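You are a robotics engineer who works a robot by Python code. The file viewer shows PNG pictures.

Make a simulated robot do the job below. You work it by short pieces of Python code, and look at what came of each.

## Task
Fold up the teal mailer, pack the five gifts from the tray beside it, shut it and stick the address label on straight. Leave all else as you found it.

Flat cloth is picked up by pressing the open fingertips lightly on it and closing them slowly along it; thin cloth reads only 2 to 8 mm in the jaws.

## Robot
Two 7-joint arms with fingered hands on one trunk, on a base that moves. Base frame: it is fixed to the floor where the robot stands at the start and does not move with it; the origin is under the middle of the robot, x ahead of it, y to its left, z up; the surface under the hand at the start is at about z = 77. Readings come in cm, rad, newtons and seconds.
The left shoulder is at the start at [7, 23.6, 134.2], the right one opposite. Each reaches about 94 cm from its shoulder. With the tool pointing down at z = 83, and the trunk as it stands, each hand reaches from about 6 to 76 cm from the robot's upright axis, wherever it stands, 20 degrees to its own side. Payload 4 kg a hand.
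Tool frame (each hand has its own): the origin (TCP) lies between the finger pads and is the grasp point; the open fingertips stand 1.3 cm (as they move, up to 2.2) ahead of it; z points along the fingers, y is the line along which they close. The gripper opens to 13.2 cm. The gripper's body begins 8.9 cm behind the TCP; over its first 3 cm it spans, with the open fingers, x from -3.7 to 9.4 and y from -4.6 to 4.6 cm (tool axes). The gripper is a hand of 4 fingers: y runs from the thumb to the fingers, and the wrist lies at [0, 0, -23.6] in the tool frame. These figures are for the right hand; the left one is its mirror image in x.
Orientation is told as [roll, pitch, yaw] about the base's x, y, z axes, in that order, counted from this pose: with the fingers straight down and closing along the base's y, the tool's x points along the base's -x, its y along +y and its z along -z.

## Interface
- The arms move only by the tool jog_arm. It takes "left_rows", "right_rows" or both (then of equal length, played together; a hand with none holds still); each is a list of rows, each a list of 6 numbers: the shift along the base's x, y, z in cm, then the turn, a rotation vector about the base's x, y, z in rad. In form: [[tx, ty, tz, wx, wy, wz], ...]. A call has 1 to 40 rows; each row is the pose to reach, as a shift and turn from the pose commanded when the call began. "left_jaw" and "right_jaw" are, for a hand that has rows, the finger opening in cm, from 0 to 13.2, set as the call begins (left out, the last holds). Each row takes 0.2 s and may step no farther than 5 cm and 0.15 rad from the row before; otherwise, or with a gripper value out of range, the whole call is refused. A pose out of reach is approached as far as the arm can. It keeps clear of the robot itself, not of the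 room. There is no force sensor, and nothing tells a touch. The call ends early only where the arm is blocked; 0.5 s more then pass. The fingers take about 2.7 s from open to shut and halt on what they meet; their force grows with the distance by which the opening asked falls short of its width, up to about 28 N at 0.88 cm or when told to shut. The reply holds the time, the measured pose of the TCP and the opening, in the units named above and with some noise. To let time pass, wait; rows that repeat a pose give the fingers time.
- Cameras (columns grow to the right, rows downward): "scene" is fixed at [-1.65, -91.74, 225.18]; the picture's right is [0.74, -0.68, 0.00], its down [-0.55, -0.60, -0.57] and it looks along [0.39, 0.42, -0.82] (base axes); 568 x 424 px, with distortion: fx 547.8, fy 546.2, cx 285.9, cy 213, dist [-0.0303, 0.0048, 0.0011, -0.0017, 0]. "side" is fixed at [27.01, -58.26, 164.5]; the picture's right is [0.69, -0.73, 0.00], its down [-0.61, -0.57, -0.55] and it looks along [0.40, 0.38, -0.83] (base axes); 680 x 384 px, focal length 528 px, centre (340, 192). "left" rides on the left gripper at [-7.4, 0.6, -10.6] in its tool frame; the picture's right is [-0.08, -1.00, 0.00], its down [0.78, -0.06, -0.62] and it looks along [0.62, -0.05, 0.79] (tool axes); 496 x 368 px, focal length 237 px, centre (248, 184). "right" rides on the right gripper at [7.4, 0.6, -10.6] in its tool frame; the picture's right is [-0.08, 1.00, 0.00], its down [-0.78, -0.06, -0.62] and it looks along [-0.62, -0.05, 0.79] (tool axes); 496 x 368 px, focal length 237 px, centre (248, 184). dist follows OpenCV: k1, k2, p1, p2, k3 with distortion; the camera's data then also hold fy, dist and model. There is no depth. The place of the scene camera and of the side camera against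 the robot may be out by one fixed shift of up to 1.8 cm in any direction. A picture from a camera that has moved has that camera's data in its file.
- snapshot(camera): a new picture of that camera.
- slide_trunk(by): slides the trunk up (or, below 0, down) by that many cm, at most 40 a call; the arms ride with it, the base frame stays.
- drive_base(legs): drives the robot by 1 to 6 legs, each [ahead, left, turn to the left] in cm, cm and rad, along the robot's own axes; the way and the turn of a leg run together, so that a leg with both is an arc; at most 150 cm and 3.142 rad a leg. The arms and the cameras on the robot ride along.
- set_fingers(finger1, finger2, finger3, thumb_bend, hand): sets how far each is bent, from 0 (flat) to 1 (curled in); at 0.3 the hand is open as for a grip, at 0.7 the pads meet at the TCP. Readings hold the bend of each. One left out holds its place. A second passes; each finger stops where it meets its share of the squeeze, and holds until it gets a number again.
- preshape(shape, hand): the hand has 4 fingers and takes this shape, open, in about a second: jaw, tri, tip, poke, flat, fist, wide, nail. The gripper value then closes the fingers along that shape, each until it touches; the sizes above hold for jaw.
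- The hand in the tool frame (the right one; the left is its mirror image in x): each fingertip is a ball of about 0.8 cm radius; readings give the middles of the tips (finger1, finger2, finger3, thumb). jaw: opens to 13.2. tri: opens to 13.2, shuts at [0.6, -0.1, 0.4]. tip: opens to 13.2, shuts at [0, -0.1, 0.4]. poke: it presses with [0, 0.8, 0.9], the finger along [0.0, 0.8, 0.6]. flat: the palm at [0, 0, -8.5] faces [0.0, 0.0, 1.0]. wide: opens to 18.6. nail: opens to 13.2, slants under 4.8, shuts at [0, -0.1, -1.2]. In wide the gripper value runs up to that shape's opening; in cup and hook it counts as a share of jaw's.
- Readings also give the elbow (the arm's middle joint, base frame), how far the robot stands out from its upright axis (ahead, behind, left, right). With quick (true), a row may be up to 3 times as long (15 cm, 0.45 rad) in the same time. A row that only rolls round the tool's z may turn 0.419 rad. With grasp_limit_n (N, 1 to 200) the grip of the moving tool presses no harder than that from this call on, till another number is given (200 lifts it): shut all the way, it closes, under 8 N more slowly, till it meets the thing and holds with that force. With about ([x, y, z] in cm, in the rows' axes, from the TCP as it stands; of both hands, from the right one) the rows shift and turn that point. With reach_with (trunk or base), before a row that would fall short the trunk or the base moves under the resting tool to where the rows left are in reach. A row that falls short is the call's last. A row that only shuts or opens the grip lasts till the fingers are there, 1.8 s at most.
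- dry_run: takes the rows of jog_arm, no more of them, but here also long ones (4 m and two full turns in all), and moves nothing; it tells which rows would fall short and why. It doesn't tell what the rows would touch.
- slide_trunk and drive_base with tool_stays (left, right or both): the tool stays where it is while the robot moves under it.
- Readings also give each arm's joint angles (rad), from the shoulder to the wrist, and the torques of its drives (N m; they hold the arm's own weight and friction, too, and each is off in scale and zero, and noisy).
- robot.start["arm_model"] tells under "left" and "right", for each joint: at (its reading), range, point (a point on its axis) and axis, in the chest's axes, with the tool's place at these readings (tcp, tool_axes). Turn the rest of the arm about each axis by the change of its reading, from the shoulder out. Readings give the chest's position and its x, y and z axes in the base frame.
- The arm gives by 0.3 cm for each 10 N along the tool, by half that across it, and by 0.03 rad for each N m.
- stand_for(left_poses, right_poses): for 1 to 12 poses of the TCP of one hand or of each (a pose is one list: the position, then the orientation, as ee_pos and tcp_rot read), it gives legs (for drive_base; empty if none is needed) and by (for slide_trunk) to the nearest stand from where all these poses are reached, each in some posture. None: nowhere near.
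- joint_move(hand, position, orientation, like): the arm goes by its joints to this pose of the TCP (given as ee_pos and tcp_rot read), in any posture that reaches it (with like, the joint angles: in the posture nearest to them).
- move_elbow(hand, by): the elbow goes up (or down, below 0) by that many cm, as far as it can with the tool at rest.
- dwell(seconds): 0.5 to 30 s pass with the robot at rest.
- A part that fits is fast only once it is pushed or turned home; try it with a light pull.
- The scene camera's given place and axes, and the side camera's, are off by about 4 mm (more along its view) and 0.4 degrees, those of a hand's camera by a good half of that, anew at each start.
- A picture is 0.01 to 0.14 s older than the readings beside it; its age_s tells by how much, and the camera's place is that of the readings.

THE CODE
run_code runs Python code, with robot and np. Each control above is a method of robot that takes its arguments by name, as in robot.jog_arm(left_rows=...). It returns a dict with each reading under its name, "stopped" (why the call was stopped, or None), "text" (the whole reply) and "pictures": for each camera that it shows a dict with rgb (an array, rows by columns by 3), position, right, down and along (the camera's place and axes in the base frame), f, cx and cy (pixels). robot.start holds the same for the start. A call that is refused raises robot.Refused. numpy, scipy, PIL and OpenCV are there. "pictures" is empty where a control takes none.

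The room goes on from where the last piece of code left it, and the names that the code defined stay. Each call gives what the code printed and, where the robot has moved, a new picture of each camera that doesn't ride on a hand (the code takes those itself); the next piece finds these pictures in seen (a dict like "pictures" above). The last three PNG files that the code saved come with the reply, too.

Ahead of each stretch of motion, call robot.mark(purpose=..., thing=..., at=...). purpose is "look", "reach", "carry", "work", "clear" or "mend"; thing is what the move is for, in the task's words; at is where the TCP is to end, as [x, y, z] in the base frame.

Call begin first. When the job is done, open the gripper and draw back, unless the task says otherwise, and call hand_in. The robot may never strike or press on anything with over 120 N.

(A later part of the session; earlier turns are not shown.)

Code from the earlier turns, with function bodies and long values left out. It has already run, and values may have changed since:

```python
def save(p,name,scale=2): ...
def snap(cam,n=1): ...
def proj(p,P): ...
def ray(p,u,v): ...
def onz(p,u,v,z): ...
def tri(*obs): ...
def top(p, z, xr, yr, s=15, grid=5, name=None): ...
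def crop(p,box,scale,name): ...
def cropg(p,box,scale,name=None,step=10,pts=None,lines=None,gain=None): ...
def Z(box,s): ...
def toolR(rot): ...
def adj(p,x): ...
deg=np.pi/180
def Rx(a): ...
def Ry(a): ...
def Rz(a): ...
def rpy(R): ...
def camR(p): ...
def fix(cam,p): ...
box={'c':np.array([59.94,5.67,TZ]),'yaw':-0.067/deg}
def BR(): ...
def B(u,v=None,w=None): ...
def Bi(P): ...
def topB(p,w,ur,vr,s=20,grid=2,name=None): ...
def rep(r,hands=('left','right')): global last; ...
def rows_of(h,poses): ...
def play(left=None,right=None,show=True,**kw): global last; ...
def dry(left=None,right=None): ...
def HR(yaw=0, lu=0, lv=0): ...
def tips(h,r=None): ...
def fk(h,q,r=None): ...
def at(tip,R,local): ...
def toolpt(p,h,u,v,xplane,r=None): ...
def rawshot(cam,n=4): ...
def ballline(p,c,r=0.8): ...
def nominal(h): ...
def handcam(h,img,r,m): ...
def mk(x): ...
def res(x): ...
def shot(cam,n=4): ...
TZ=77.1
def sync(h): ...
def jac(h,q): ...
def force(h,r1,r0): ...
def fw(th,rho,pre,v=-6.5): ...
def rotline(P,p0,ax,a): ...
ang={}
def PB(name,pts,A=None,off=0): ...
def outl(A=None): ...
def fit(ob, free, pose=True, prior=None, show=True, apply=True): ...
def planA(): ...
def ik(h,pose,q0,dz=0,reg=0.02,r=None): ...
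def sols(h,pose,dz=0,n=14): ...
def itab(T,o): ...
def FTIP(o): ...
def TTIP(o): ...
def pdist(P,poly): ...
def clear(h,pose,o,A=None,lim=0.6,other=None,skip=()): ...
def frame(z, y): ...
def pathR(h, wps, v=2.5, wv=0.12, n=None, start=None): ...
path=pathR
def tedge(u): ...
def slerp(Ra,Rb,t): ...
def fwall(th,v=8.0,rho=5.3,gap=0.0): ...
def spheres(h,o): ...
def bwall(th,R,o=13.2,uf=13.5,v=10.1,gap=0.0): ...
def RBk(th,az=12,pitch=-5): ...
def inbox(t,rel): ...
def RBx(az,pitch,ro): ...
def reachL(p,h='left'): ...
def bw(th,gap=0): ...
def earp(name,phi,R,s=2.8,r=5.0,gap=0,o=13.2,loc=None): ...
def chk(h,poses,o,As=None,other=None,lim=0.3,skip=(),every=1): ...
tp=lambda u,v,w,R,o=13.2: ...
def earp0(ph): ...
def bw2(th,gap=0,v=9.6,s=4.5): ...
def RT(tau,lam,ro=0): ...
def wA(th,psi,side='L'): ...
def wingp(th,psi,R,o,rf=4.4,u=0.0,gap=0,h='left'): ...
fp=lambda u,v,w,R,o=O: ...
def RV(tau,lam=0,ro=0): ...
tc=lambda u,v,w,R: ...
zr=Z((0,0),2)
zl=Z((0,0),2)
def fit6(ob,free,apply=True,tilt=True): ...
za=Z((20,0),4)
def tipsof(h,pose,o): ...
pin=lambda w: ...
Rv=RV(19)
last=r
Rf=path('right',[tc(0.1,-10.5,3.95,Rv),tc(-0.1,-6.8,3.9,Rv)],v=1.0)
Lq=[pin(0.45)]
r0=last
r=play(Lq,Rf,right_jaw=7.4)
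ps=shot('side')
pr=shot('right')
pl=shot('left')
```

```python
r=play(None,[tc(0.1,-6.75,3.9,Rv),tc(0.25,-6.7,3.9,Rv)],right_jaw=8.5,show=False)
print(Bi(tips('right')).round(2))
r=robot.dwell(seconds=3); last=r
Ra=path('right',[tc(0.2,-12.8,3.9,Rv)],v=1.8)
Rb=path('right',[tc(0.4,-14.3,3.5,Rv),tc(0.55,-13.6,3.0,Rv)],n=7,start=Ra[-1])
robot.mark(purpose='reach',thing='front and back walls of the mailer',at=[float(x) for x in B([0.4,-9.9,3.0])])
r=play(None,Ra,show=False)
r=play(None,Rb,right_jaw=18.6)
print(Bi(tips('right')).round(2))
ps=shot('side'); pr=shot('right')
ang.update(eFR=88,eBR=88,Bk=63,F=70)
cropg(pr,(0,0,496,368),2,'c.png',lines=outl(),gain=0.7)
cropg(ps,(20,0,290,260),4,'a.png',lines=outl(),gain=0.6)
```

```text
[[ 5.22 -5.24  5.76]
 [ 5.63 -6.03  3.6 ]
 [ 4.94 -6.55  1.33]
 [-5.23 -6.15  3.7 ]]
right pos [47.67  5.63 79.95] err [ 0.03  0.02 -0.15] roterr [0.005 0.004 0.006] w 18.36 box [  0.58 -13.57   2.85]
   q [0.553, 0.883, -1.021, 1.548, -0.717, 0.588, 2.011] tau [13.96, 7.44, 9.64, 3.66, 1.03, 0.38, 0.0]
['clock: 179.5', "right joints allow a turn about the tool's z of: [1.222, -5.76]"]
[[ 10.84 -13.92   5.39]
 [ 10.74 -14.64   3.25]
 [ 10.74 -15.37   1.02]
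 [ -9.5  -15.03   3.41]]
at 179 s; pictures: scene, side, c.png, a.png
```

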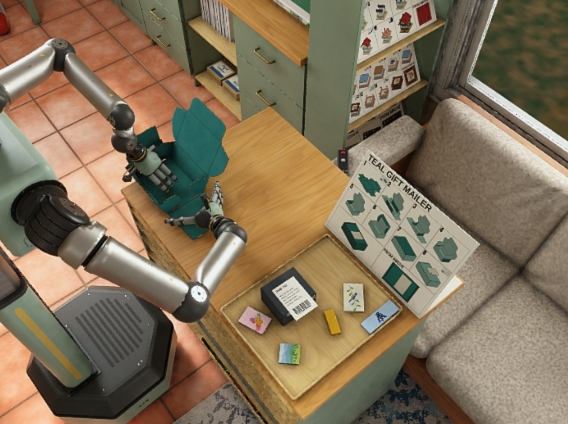

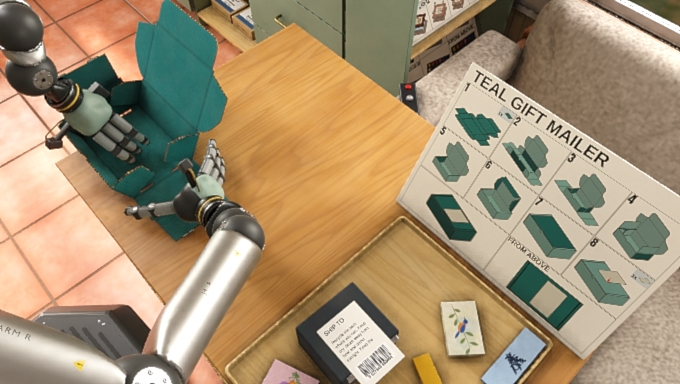

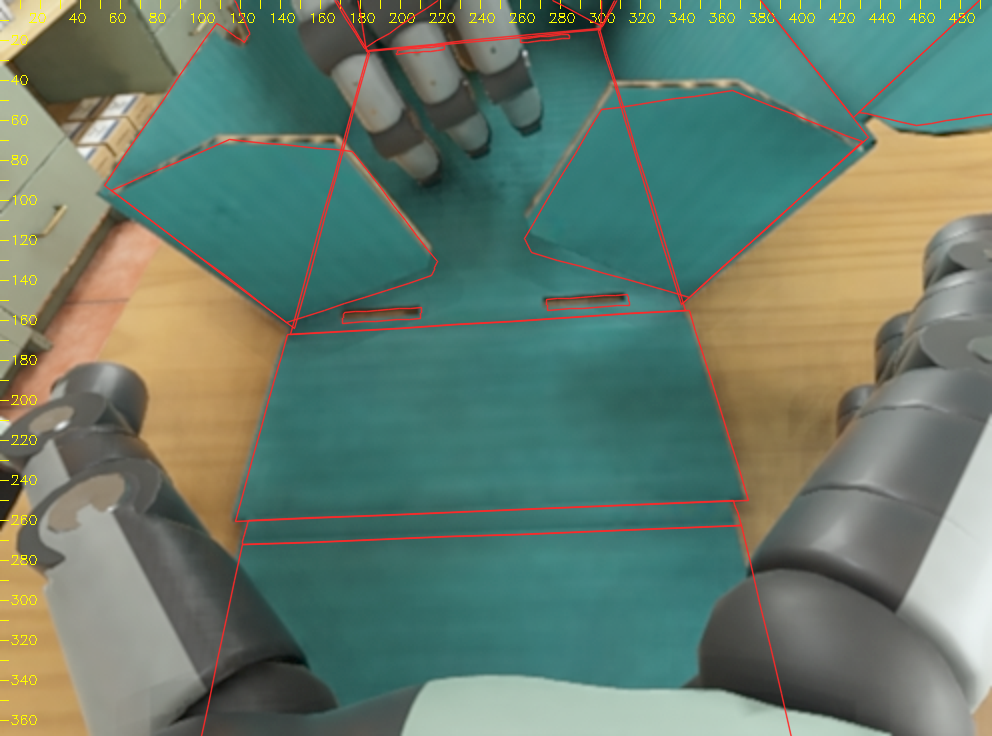

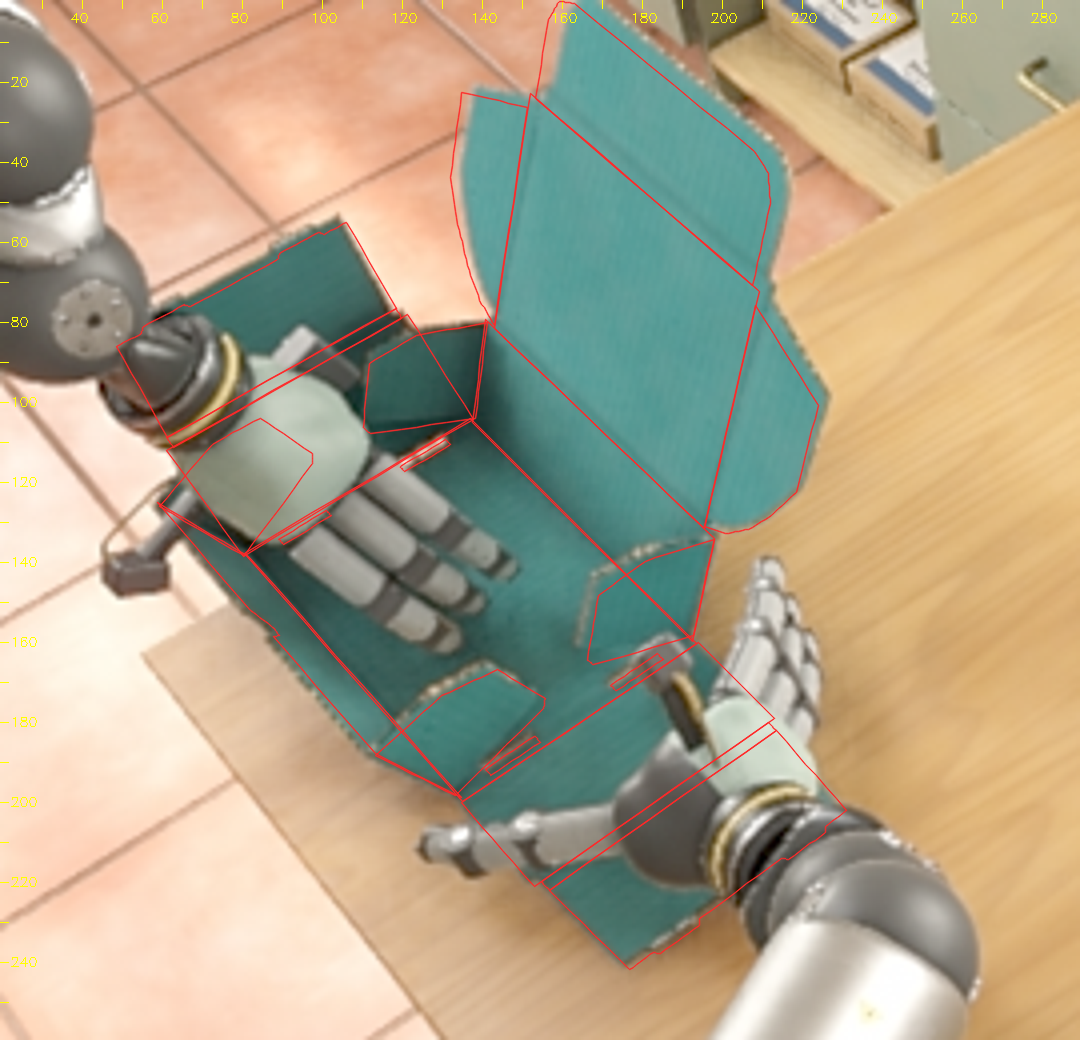

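```python
ang.update(eFR=91,eBR=95,Bk=61.5,F=68.5)
Ra=path('right',[tc(0.5,-9.8,3.05,Rv)],v=1.0)
Rb=[tc(0.4,-9.8,3.2,Rv),tc(0.25,-9.8,3.4,Rv),tc(0.1,-9.8,3.55,Rv),tc(0.0,-9.8,3.6,Rv)]
robot.mark(purpose='work',thing='front and back walls of the mailer',at=[float(x) for x in Rb[-1][0]])
r=play(None,Ra,show=False)
r=play(None,Rb+[Rb[-1]]*6,right_jaw=14.7,grasp_limit_n=14)
print(r['right_bend'],Bi(tips('right')).round(2))
ps=shot('side'); pr=shot('right'); pl=shot('left')
ang.update(Bk=86,F=86)
cropg(pr,(0,0,496,368),2,'c.png',lines=outl(),gain=0.7)
cropg(pl,(0,0,496,368),2,'b.png',lines=outl(),gain=0.7)
cropg(ps,(20,0,290,260),4,'a.png',lines=outl(),gain=0.6)
```

```text
right pos [47.36  9.21 80.68] err [ 0.06 -0.22 -0.02] roterr [ 0.001 -0.002  0.001] w 14.21 box [  0.07 -10.02   3.58]
   q [0.553, 0.848, -1.033, 1.614, -0.674, 0.497, 2.065] tau [13.03, 3.78, 8.49, 4.59, 1.01, 0.61, -0.03]
['clock: 183.5', "right joints allow a turn about the tool's z of: [1.222, -5.76]"]
[0.2, 0.27, 0.28, 0.23] [[  8.58  -9.4    5.84]
 [  7.76  -9.74   3.46]
 [  7.68 -10.35   1.3 ]
 [ -7.93  -9.94   3.55]]
at 183 s; pictures: scene, side, c.png, b.png, a.png
```

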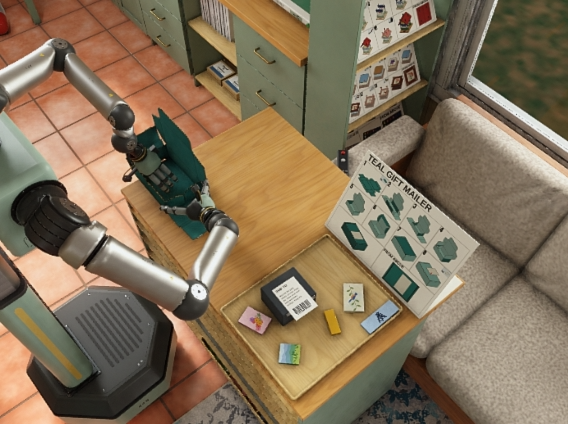

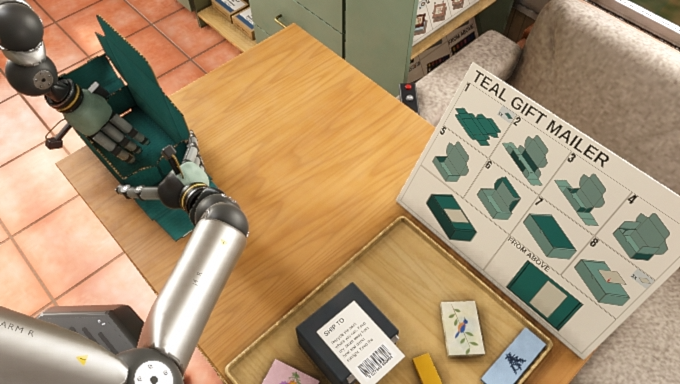

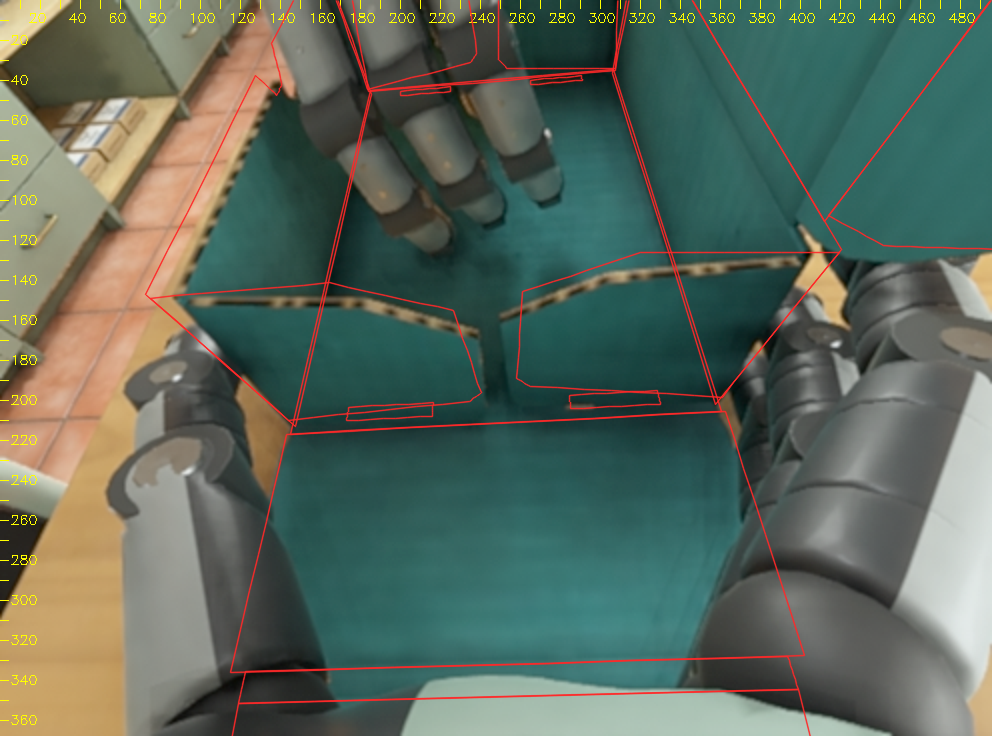

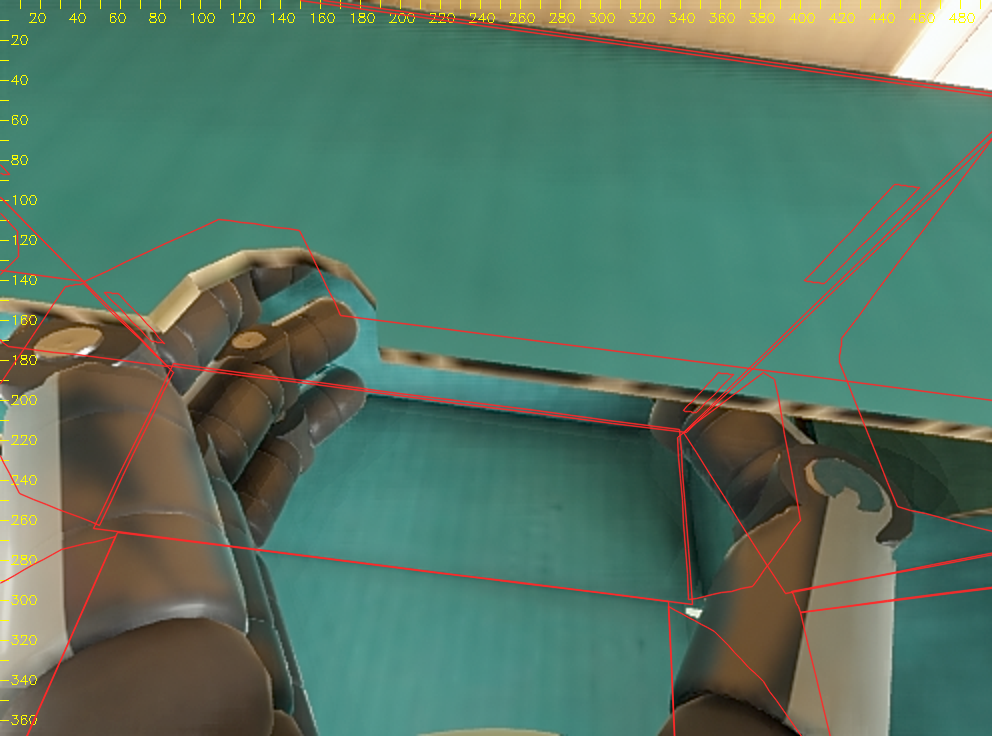

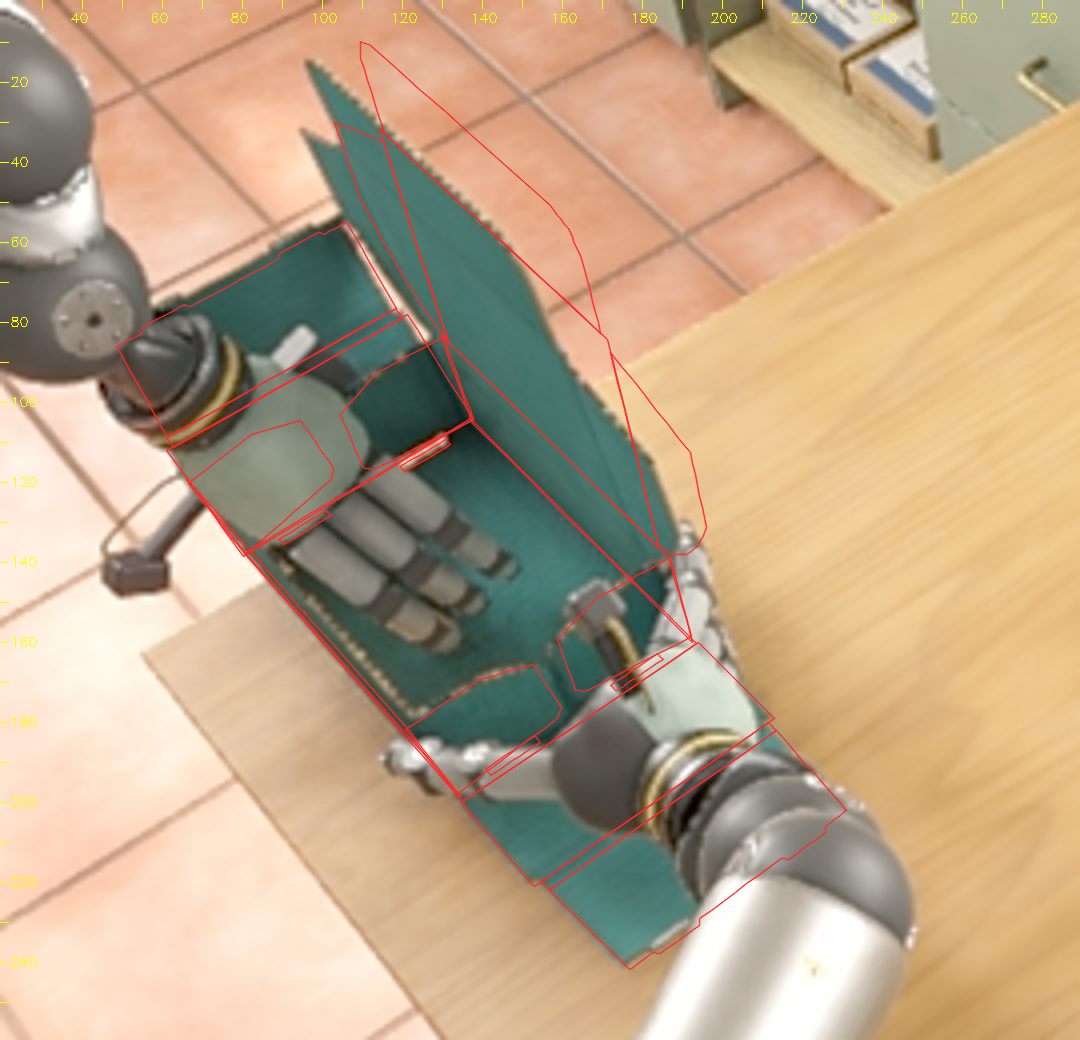

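```python
ob=[(pr,zr(176,297),'F',(-13.5,-10.5)),(pr,zr(278,97),'F',(-13.5,-1.1)),(pr,zr(822,250),'Bk',(13.45,-10.5)),(pr,zr(480,336),'eFR',(-11.65,-16.95)),(pr,zr(500,320),'eBR',(11.65,-16.95)),(pr,zr(362,303),'eFR',(-13.05,-14.5)),(pr,zr(610,277),'eBR',(13.05,-14.5)),
(pr,zr(287,434),'floor',(-6.92,-10.8)),(pr,zr(722,411),'floor',(6.92,-10.8)),
(pl,zl(380,355),'F',(-13.5,1.1)),(pl,zl(160,327),'F',(-13.5,-1.1)),(ps,za(301,128),'dL',(24.1,15.2)),(ps,za(418,715),'F',(-13.5,-10.5)),(ps,za(341,217),'iL',(6.3,24.25)),(ps,za(630,968),'iR',(-6.3,-24.25))]
fit6(ob,['F','Bk','eFR','eBR','lid'],tilt=False,apply=False)
ang.update(F=90,Bk=91,lid=0,eFL=84,eBL=88)
O=5.5
W=[(64,30,14,24,4.7,0.5),(72,32,18,24,4.7,0),(82,35,24,24,4.7,0),(89,42,32,24,4.7,0),(90.5,58,43,24,4.7,0),(90.5,76,54,24,4.7,0),(90,95,66,24,4.6,0),(90,115,78,24,4.5,0),(90,135,88,24,4.4,0),(90,155,95,24,4.2,0),(90,172,98,24,4.0,0)]
def solve_tau(th,ps_,o,rf,la,gap,h='left'):
    from scipy.optimize import brentq
    def g(ta):
        p=wingp(th,ps_,RT(ta,la),o,rf); c=Bi(p[0]+p[1]@TTIP(o)); return (c[1]-10.8)*np.sin(th*deg)-(c[2]-0.1)*np.cos(th*deg)-0.97-gap
    return g
for th,ps_,ta,la,rf,g in W:
    # opening that puts the thumb on the outer wall
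    best=None
    for o in np.arange(0.4,9,0.1):
        p=wingp(th,ps_,RT(ta,la),o,rf); c=Bi(p[0]+p[1]@TTIP(o)); gp=(c[1]-10.8)*np.sin(th*deg)-(c[2]-0.1)*np.cos(th*deg)-0.97
        if best is None or abs(gp)<abs(best[0]): best=(gp,o,c,p)
    print(th,ps_,ta,'o',round(best[1],1),'gap',round(best[0],2),'thumb',best[2].round(1),'f2',Bi(best[3][0]+best[3][1]@FTIP(best[1])).round(1),{k:v for k,v in clear('left',best[3],best[1],wA(th,ps_),0.3).items()})
```

```text
c [47.83 19.37 77.05] yaw -3.61 roll,pitch [ 0. -0.] {'F': 92.3, 'Bk': 90.4, 'eFR': 87.2, 'eBR': 89.7, 'lid': 0.7} res [  1.2  -5.1   0.4 -12.5  -7.2  -0.2  -2.5   0.8   1.7   0.6  -0.2  -2.    0.8  -1.5   1.1  -2.5  -2.4  -0.7  -1.3   1.6  -2.4   0.7   0.8   2.2
  -0.4   0.6   1.7   1.   -1.5   0.5]
64 30 14 o 1.1 gap -0.0 thumb [-0.  16.1  8.7] f2 [ 0.  15.3 11.5] {'f1tip/iL': 0.0}
72 32 18 o 1.7 gap 0.01 thumb [-0.  14.6  8.7] f2 [ 0.  13.5 12. ] {'f1tip/iL': 0.0}
82 35 24 o 2.6 gap 0.01 thumb [-0.  12.9  8.3] f2 [ 0.  11.1 12.3] {'f1tip/iL': 0.0}
89 42 32 o 3.6 gap -0.03 thumb [-0.  11.9  7.5] f2 [-0.  9. 12.] {'thtip/sL': 0.23, 'f1tip/iL': 0.0, 'thtip/iL': 0.24}
90.5 58 43 o 4.6 gap 0.03 thumb [-0.  11.7  6.6] f2 [ 0.   7.4 11.2] {'thtip/oL': 0.03, 'thtip/sL': 0.03, 'f1tip/iL': 0.0}
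90.5 76 54 o 5.0 gap -0.03 thumb [-0.  11.7  6.1] f2 [-0.   6.2 10. ] {'thtip/oL': -0.03, 'thtip/sL': 0.14, 'f1tip/iL': -0.0}
90 95 66 o 5.0 gap 0.02 thumb [-0.  11.8  5.8] f2 [0.  5.6 8.4] {'thtip/eFL': 0.22, 'thtip/oL': 0.02, 'f1tip/iL': -0.0}
90 115 78 o 4.7 gap 0.03 thumb [-0.  11.8  5.4] f2 [-0.   5.5  6.6] {'thdist/eFL': 0.28, 'thtip/eFL': -0.04, 'thdist/oL': 0.26, 'thtip/oL': 0.03, 'f1tip/iL': -0.0}
90 135 88 o 4.0 gap -0.04 thumb [-0.  11.7  4.8] f2 [-0.   6.   4.9] {'thdist/eFL': -0.11, 'thtip/eFL': -0.24, 'thtip/eBL': 0.13, 'thdist/oL': 0.15, 'thtip/oL': -0.04, 'f1tip/iL': 0.0}
90 155 95 o 2.9 gap -0.0 thumb [-0.  11.8  4.1] f2 [-0.   7.2  3.6] {'thdist/eFL': -0.16, 'thtip/eFL': -0.21, 'thtip/eBL': 0.16, 'thdist/oL': 0.16, 'thtip/oL': -0.0, 'f1tip/iL': 0.0}
90 172 98 o 1.6 gap 0.0 thumb [-0.  11.8  3.5] f2 [-0.   8.4  2.9] {'thdist/eFL': -0.15, 'thtip/eFL': -0.21, 'thtip/eBL': 0.17, 'thdist/oL': 0.17, 'thtip/oL': 0.0, 'f1tip/iL': 0.0, 'f2tip/iL': 0.26}
at 183 s; pictures: none, as the robot has not moved
```

```python
box['c']=np.array([47.83,19.3,TZ]); box['yaw']=-3.4
ang.update(F=92,Bk=90.5,lid=0.5,eFL=88,eBL=89,eFR=88,eBR=90); ang.update(wA(62,28))
O=5.6
fp=lambda u,v,w,R,o=O: at(B([u,v,w]),R,FTIP(o))
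def tau_for(th,ps_,o,rf,la,gap=0.05):
    from scipy.optimize import brentq
    def g(ta):
        p=wingp(th,ps_,RT(ta,la),o,rf); c=Bi(p[0]+p[1]@TTIP(o)); return (c[1]-10.8)*np.sin(th*deg)-(c[2]-0.1)*np.cos(th*deg)-0.97-gap
    return brentq(g,5,88)
La=path('left',[pin(3.5),fp(-0.3,-0.3,10.5,RT(84,21)),fp(-0.2,4.5,17,RT(76,22)),fp(0,11.5,18.3,RT(60,23)),fp(0,16.3,15.2,RT(46,23)),wingp(62,28,RT(39,23),O,4.8,gap=0.5)],v=2.8,wv=0.13)
chk('left',La,[max(O,7.5-i*0.9) for i in range(len(La))],lim=0.9,skip=('floor',))
W=[(70,30,38,23,4.8),(80,33,37,23,4.8),(88,40,37,23,4.8),(90.5,58,tau_for(90.5,58,O,4.8,23),23,4.8),(90.5,76,tau_for(90.5,76,O,4.8,23),23,4.8),(90,94,tau_for(90,94,O,4.7,23),23,4.7)]
P=[wingp(th,ps_,RT(ta,la),O,rf) for th,ps_,ta,la,rf in W]
chk('left',P,O,[wA(w[0],w[1]) for w in W],lim=0.6)
for p,w in zip(P,W): print(np.round(w,1),np.round(Bi(p[0]+p[1]@FTIP(O)),1),np.round(Bi(p[0]+p[1]@TTIP(O)),1))
Lb=path('left',P,v=1.1,wv=0.08,start=La[-1])
print(len(La),len(Lb)); dry(La+Lb);
```

```text
0 [-0.4  2.5  1.9] {'thmid/eFL': 0.61, 'f1dist/table': 0.67, 'f1tip/table': 0.21, 'thdist/table': 0.67, 'thtip/table': 0.23}
1 [-0.4  2.5  3.9] {}
2 [-0.4  2.7  6.8] {}
3 [-0.5  3.1  9.6] {}
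4 [-0.5  3.9 12.3] {}
5 [-0.5  5.8 15.1] {}
6 [-0.4  8.  16.6] {}
7 [-0.3 10.7 16.8] {}
8 [-0.2 13.8 16.9] {}
9 [-0.2 16.5 16.4] {}
10 [-0.2 18.9 14.1] {}
11 [-0.2 19.2 11.6] {'f1tip/iL': 0.88}
12 [-0.2 18.9  9.6] {'f1dist/iL': 0.77, 'f1tip/iL': 0.65}
13 [-0.2 18.8  8.9] {'f1dist/iL': 0.63, 'f1tip/iL': 0.5}
0 [-0.2 16.5  9.4] {'f1dist/iL': 0.22, 'f1tip/iL': -0.0}
1 [-0.2 14.2  9.8] {'f1dist/iL': 0.33, 'f1tip/iL': -0.0}
2 [-0.2 11.8  9.6] {'f1dist/iL': 0.42, 'f1tip/iL': -0.0}
3 [-0.2  9.8  8.7] {'thtip/eFL': 0.38, 'thtip/eBL': 0.44, 'thdist/oL': 0.46, 'thtip/oL': 0.05, 'f1dist/iL': 0.5, 'f1tip/iL': -0.0}
4 [-0.2  9.1  8. ] {'thtip/eFL': 0.32, 'thtip/eBL': 0.39, 'thdist/oL': 0.42, 'thtip/oL': 0.05, 'f1dist/iL': 0.51, 'f1tip/iL': -0.0}
5 [-0.2  8.8  6.9] {'thdist/eFL': 0.49, 'thtip/eFL': 0.16, 'thtip/eBL': 0.33, 'thdist/oL': 0.38, 'thtip/oL': 0.05, 'f1dist/iL': 0.51, 'f1tip/iL': -0.0}
[70.  30.  38.  23.   4.8] [-0.  13.9 11.9] [-0.  18.5  6.2]
[80.  33.  37.  23.   4.8] [ 0.  11.6 12.3] [-0.  16.1  6.5]
[88.  40.  37.  23.   4.8] [-0.   9.3 12.2] [-0.  13.8  6.4]
[90.5 58.  37.3 23.   4.8] [-0.   7.2 11.2] [-0.  11.8  5.4]
[90.5 76.  50.1 23.   4.8] [-0.   6.1 10. ] [-0.  11.8  5.3]
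[90.  94.  58.2 23.   4.7] [0.  5.5 8.4] [-0.  11.8  4.6]
14 15
every row is in reach
left fingertips at the last pose, as now bent (base frame): [[46.0, 23.3, 85.6], [48.1, 24.1, 86.0], [50.3, 24.5, 86.8], [48.5, 31.8, 81.4]]
at 183 s; pictures: scene, side
```

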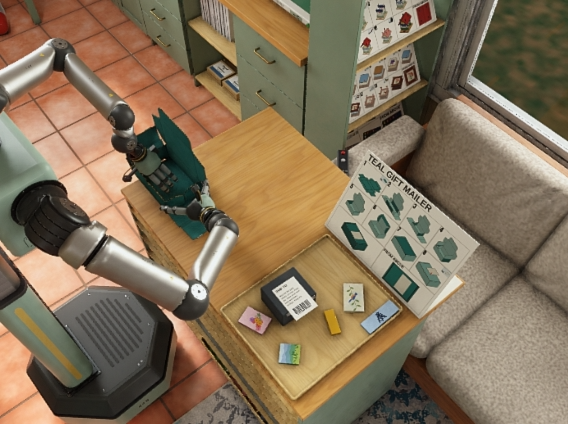

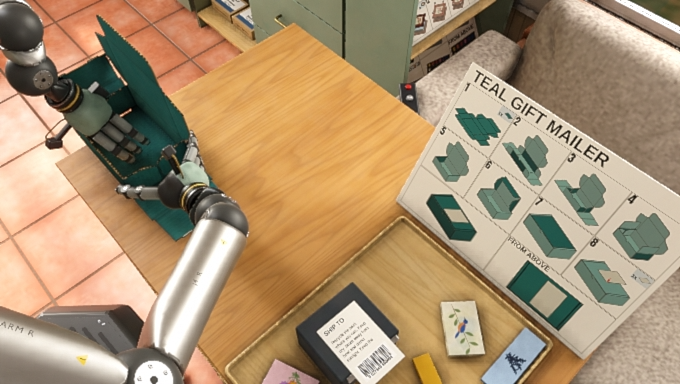

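```python
robot.mark(purpose='reach',thing='left side wall of the mailer',at=[float(x) for x in La[-1][0]])
r=play(La[:2],show=False)
r=play(La[2:],left_jaw=O)
rep(r,['right']); print(r['right_bend'],Bi(tips('right')).round(2)); print(Bi(tips('left')).round(2))
ps=shot('side'); pr=shot('right'); pl=shot('left')
cropg(pr,(0,0,496,368),2,'c.png',lines=outl(),gain=0.6)
cropg(pl,(0,0,496,368),2,'b.png',lines=outl(),gain=0.7)
cropg(ps,(20,0,290,260),4,'a.png',lines=outl(),gain=0.6)
```

```text
left pos [48.81 38.35 86.08] err [0.07 0.31 0.13] roterr [-0.018  0.001 -0.005] w 5.67 box [-0.15 19.07  8.98]
   q [1.237, 1.393, -1.822, 1.965, -0.267, 0.325, 0.665] tau [10.07, 5.59, 7.6, 0.44, 1.19, 0.04, 0.09]
['clock: 187.4', "left joints allow a turn about the tool's z of: [3.665, -2.269]"]
right pos [47.41  9.55 80.78] err [0.11 0.12 0.08] roterr [-0.     0.002  0.006] w 14.28 box [ 0.16 -9.76  3.68]
   q [0.555, 0.846, -1.033, 1.616, -0.675, 0.497, 2.066] tau [14.12, 5.4, 9.34, 3.45, 1.09, 0.39, -0.03]
['clock: 187.4', "left joints allow a turn about the tool's z of: [3.665, -2.269]"]
[0.18, 0.26, 0.28, 0.19] [[  8.85  -9.29   5.95]
 [  8.05  -9.31   3.54]
 [  7.76 -10.03   1.38]
 [ -8.09  -9.75   3.64]]
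[[-2.11 15.6  11.21]
 [ 0.05 16.44 11.53]
 [ 2.12 17.19 12.13]
 [-0.01 21.16  5.81]]
at 187 s; pictures: scene, side, c.png, b.png, a.png
```

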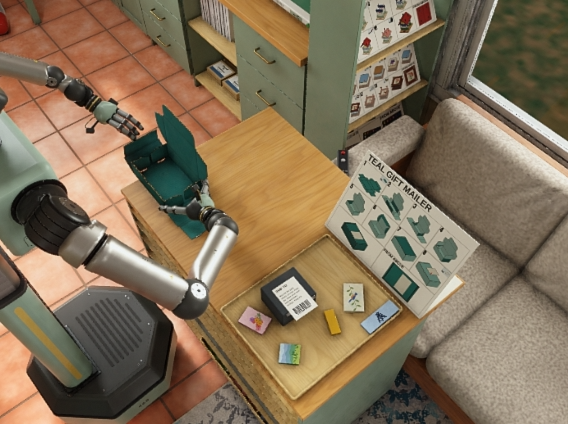

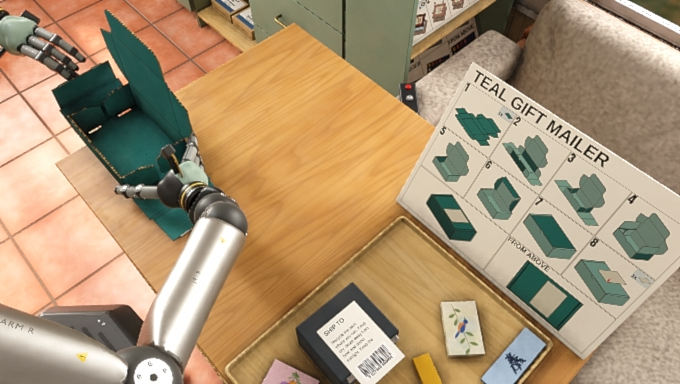

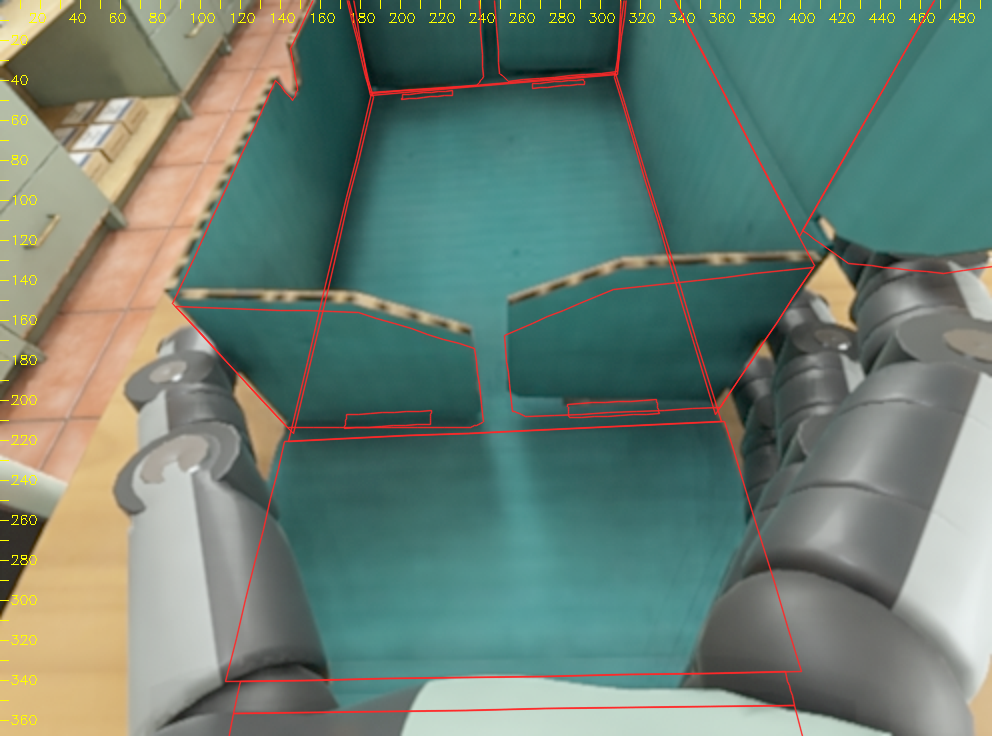

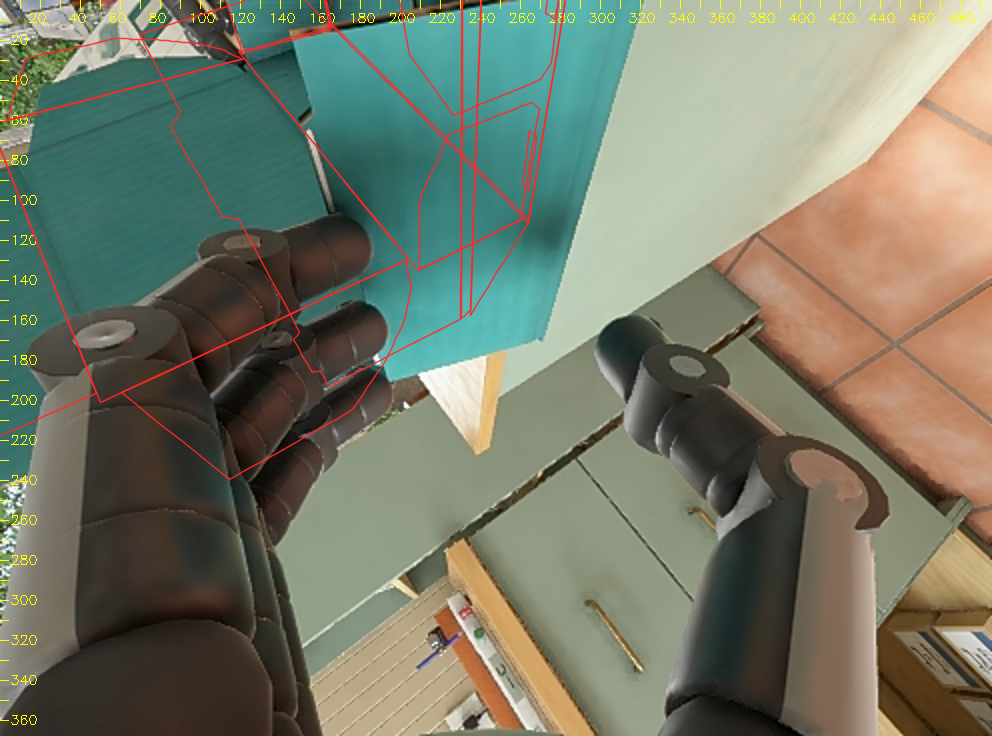

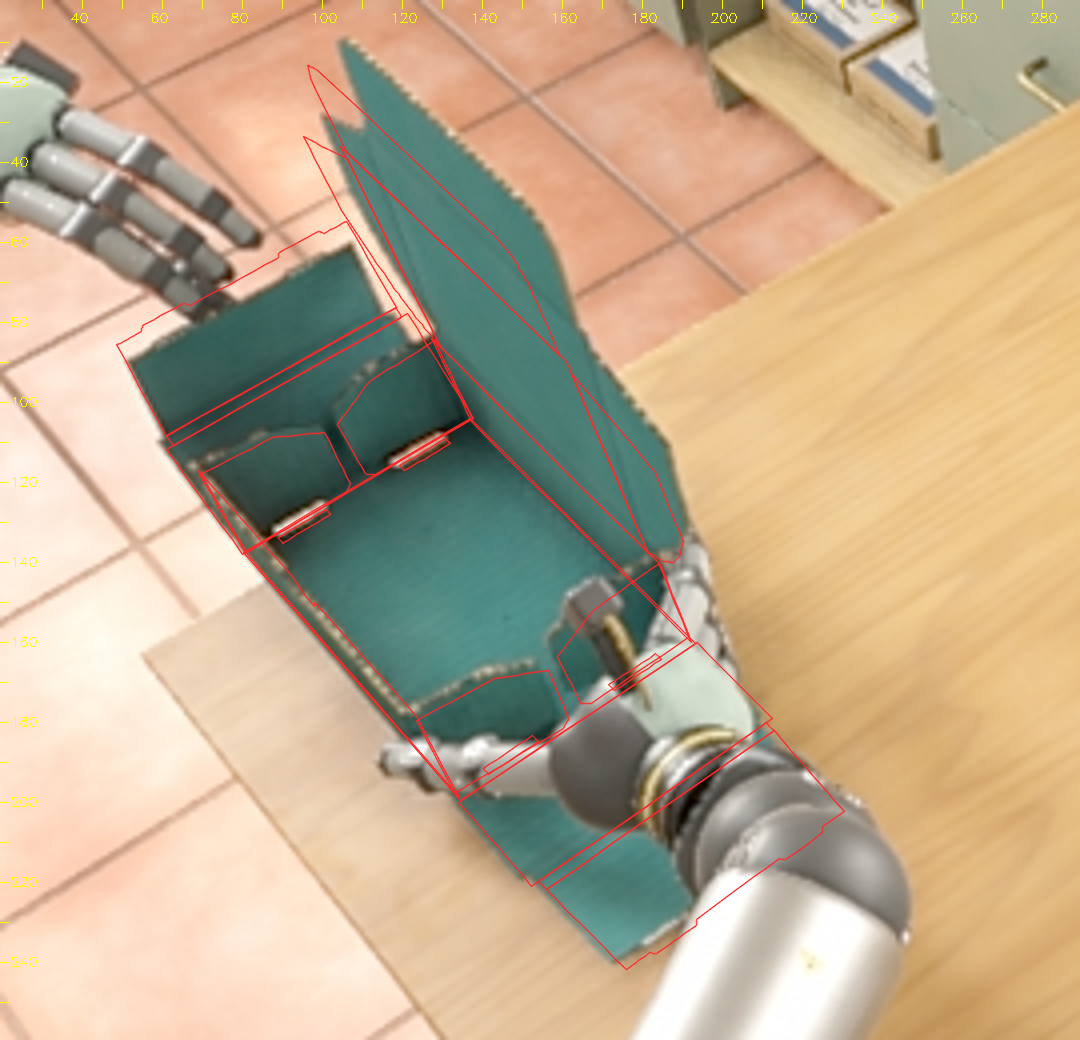

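```python
ob=[(pr,zr(166,293),'F',(-13.5,-10.5)),(pr,zr(832,250),'Bk',(13.45,-10.5)),(pr,zr(473,331),'eFR',(-11.65,-16.95)),(pr,zr(508,301),'eBR',(11.65,-16.95)),(pr,zr(355,296),'eFR',(-13.05,-14.5)),(pr,zr(622,262),'eBR',(13.05,-14.5)),
(pr,zr(287,434),'floor',(-6.92,-10.8)),(pr,zr(722,415),'floor',(6.92,-10.8)),(pr,zr(425,96),'floor',(-3.67,10.17)),(pr,zr(557,84),'floor',(3.67,10.17)),
(ps,za(323,113),'dL',(24.1,15.2)),(ps,za(410,712),'F',(-13.5,-10.5)),(ps,za(192,462),'F',(-13.5,10.5)),(ps,za(352,243),'iL',(6.3,24.25)),(ps,za(127,360),'iL',(-6.3,24.25)),(ps,za(616,964),'iR',(-6.3,-24.25)),(ps,za(158,442),'oL',(-7.03,17.35)),
(ps,za(300,519),'floor',(-3.67,10.17)),(ps,za(417,449),'floor',(3.67,10.17)),
(pl,zl(292,35),'iL',(-6.3,24.25)),(pl,zl(543,340),'oL',(7.03,17.35)),(pl,zl(600,110),'oL',[(7.03,17.35),(-7.03,17.35)])]
cc,RR=fit6(ob,['F','Bk','eFR','eBR','lid','oL','sL','iL'],tilt=True,apply=False)
cc,RR=fit6(ob,['F','Bk','eFR','eBR','lid','oL','sL','iL'],tilt=False)
pc=shot('scene')
cropg(pl,(0,0,496,368),2,'b.png',lines=outl(),gain=0.7)
cropg(ps,(20,0,290,260),4,'a.png',lines=outl(),gain=0.6)
cropg(pc,(100,90,230,250),6,'c.png',lines=outl(),gain=0.6)
print(clear('left',(np.array(last['left_ee_pos']),toolR(last['left_tcp_rot'])),O,lim=1.5))
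```

```text
c [47.83 19.46 77.36] yaw -3.37 roll,pitch [0.1 0.1] {'F': 91.6, 'Bk': 88.7, 'eFR': 89.5, 'eBR': 94.6, 'lid': -3.7, 'oL': 32.5, 'sL': 68.5, 'iL': -0.0} res [-0.1 -1.1 -1.8  0.7 -0.3  0.1  1.1  0.4  0.1 -0.1  0.8 -0.6 -0.6 -0.2  0.  -0.6  0.7 -4.   0.5 -3.4  0.5  1.5  0.8  0.3  0.5  0.8 -0.2 -0.4 -0.3
  0.8  1.9  0.3  0.2  1.2  0.2  0.5  1.1  0.2  0.4 -0.2 -1.7 -2.2  0.   0. ]
c [47.84 19.61 77.11] yaw -3.45 roll,pitch [-0.  0.] {'F': 90.9, 'Bk': 87.9, 'eFR': 89.3, 'eBR': 94.3, 'lid': -2.6, 'oL': 35.6, 'sL': 65.5, 'iL': -0.4} res [ 2.5 -0.3 -4.5  1.7 -1.6 -0.2  1.9  0.2 -0.3  0.2  1.  -0.3  1.3 -0.8 -2.  -1.1  1.3 -2.1  0.4 -1.5  0.6  2.1  0.2  0.9  0.4  1.5 -0.3 -0.5 -0.4
  0.8  1.5  0.4  0.3  1.3  0.4  0.9  1.3  0.6  0.8 -0.4 -2.2 -2.5  0.4  0. ]
{'f1dist/iL': 0.11, 'f1tip/iL': -0.22, 'f2dist/iL': 1.06, 'f2tip/iL': 0.66, 'f3tip/iL': 1.49}
at 187 s; pictures: b.png, a.png, c.png
```

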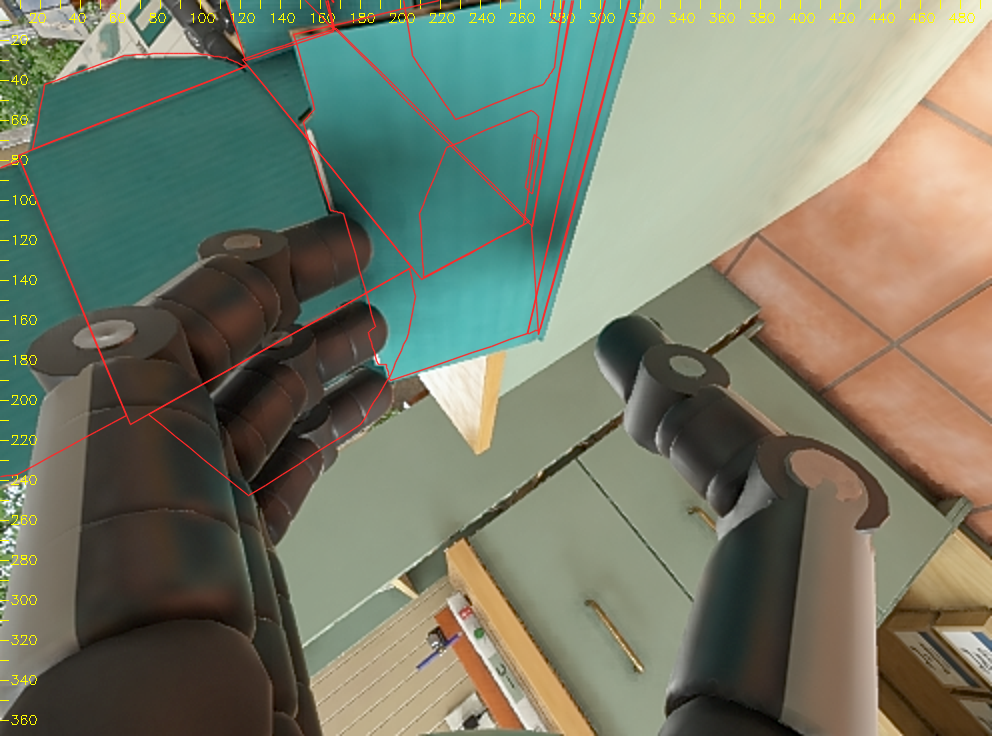

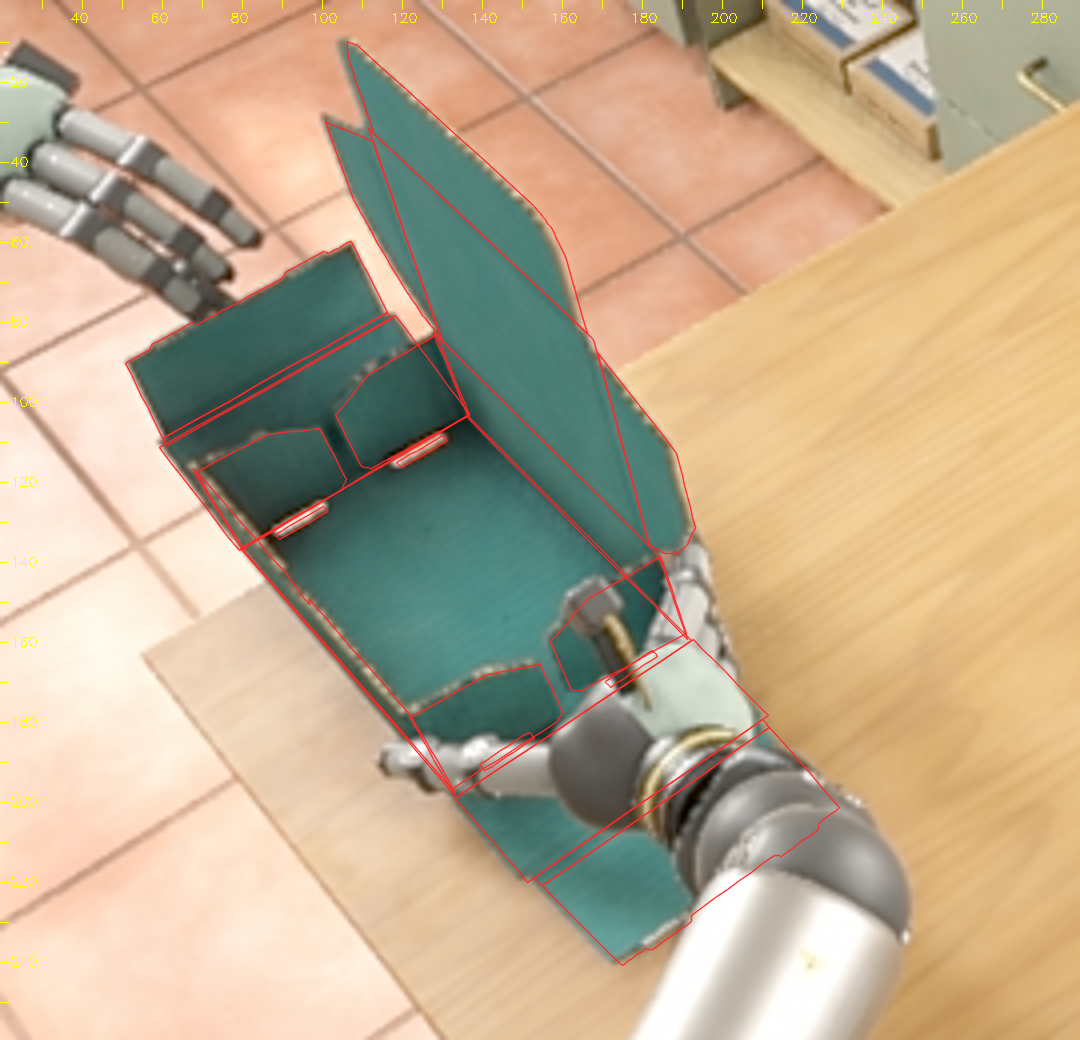

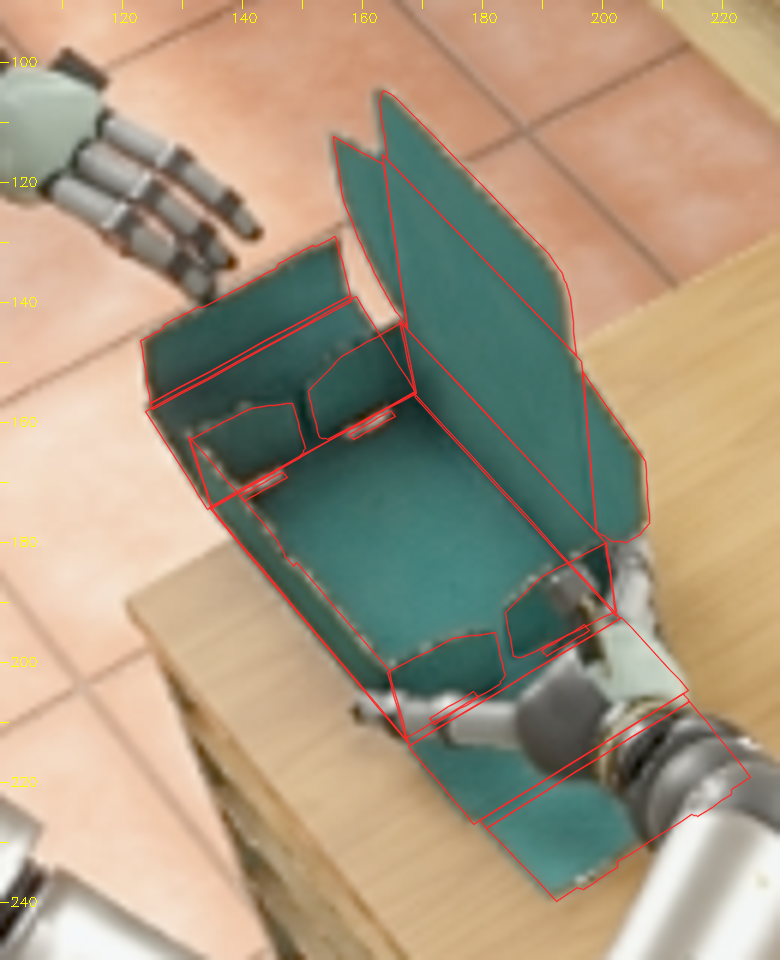

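```python
Lq=path('left',[fp(0,16.9,13.4,RT(38,23)),fp(0,19.0,13.0,RT(36,23)),fp(0,19.6,10.8,RT(34,23))],v=1.3)
robot.mark(purpose='mend',thing='left side wall of the mailer',at=[float(x) for x in Lq[-1][0]])
r=play(Lq); print(Bi(tips('left')).round(2))
ps=shot('side'); pl=shot('left'); pc=shot('scene')
ang.update(wA(50,42))
cropg(pl,(0,0,496,368),2,'b.png',lines=outl(),gain=0.7)
cropg(ps,(20,0,290,260),4,'a.png',lines=outl(),gain=0.6)
```

```text
left pos [48.96 41.51 85.31] err [ 0.   -0.08  0.11] roterr [-0.009  0.002 -0.003] w 5.59 box [-0.2  21.92  8.21]
   q [1.192, 1.398, -1.848, 1.841, -0.182, 0.499, 0.653] tau [10.58, 6.5, 8.49, 0.21, 1.61, 0.55, 0.12]
['clock: 189.8', "left joints allow a turn about the tool's z of: [3.665, -2.269]"]
[[-2.2  18.8  10.41]
 [ 0.01 19.5  10.96]
 [ 2.08 20.29 11.49]
 [-0.07 23.76  4.89]]
at 190 s; pictures: scene, side, b.png, a.png
```

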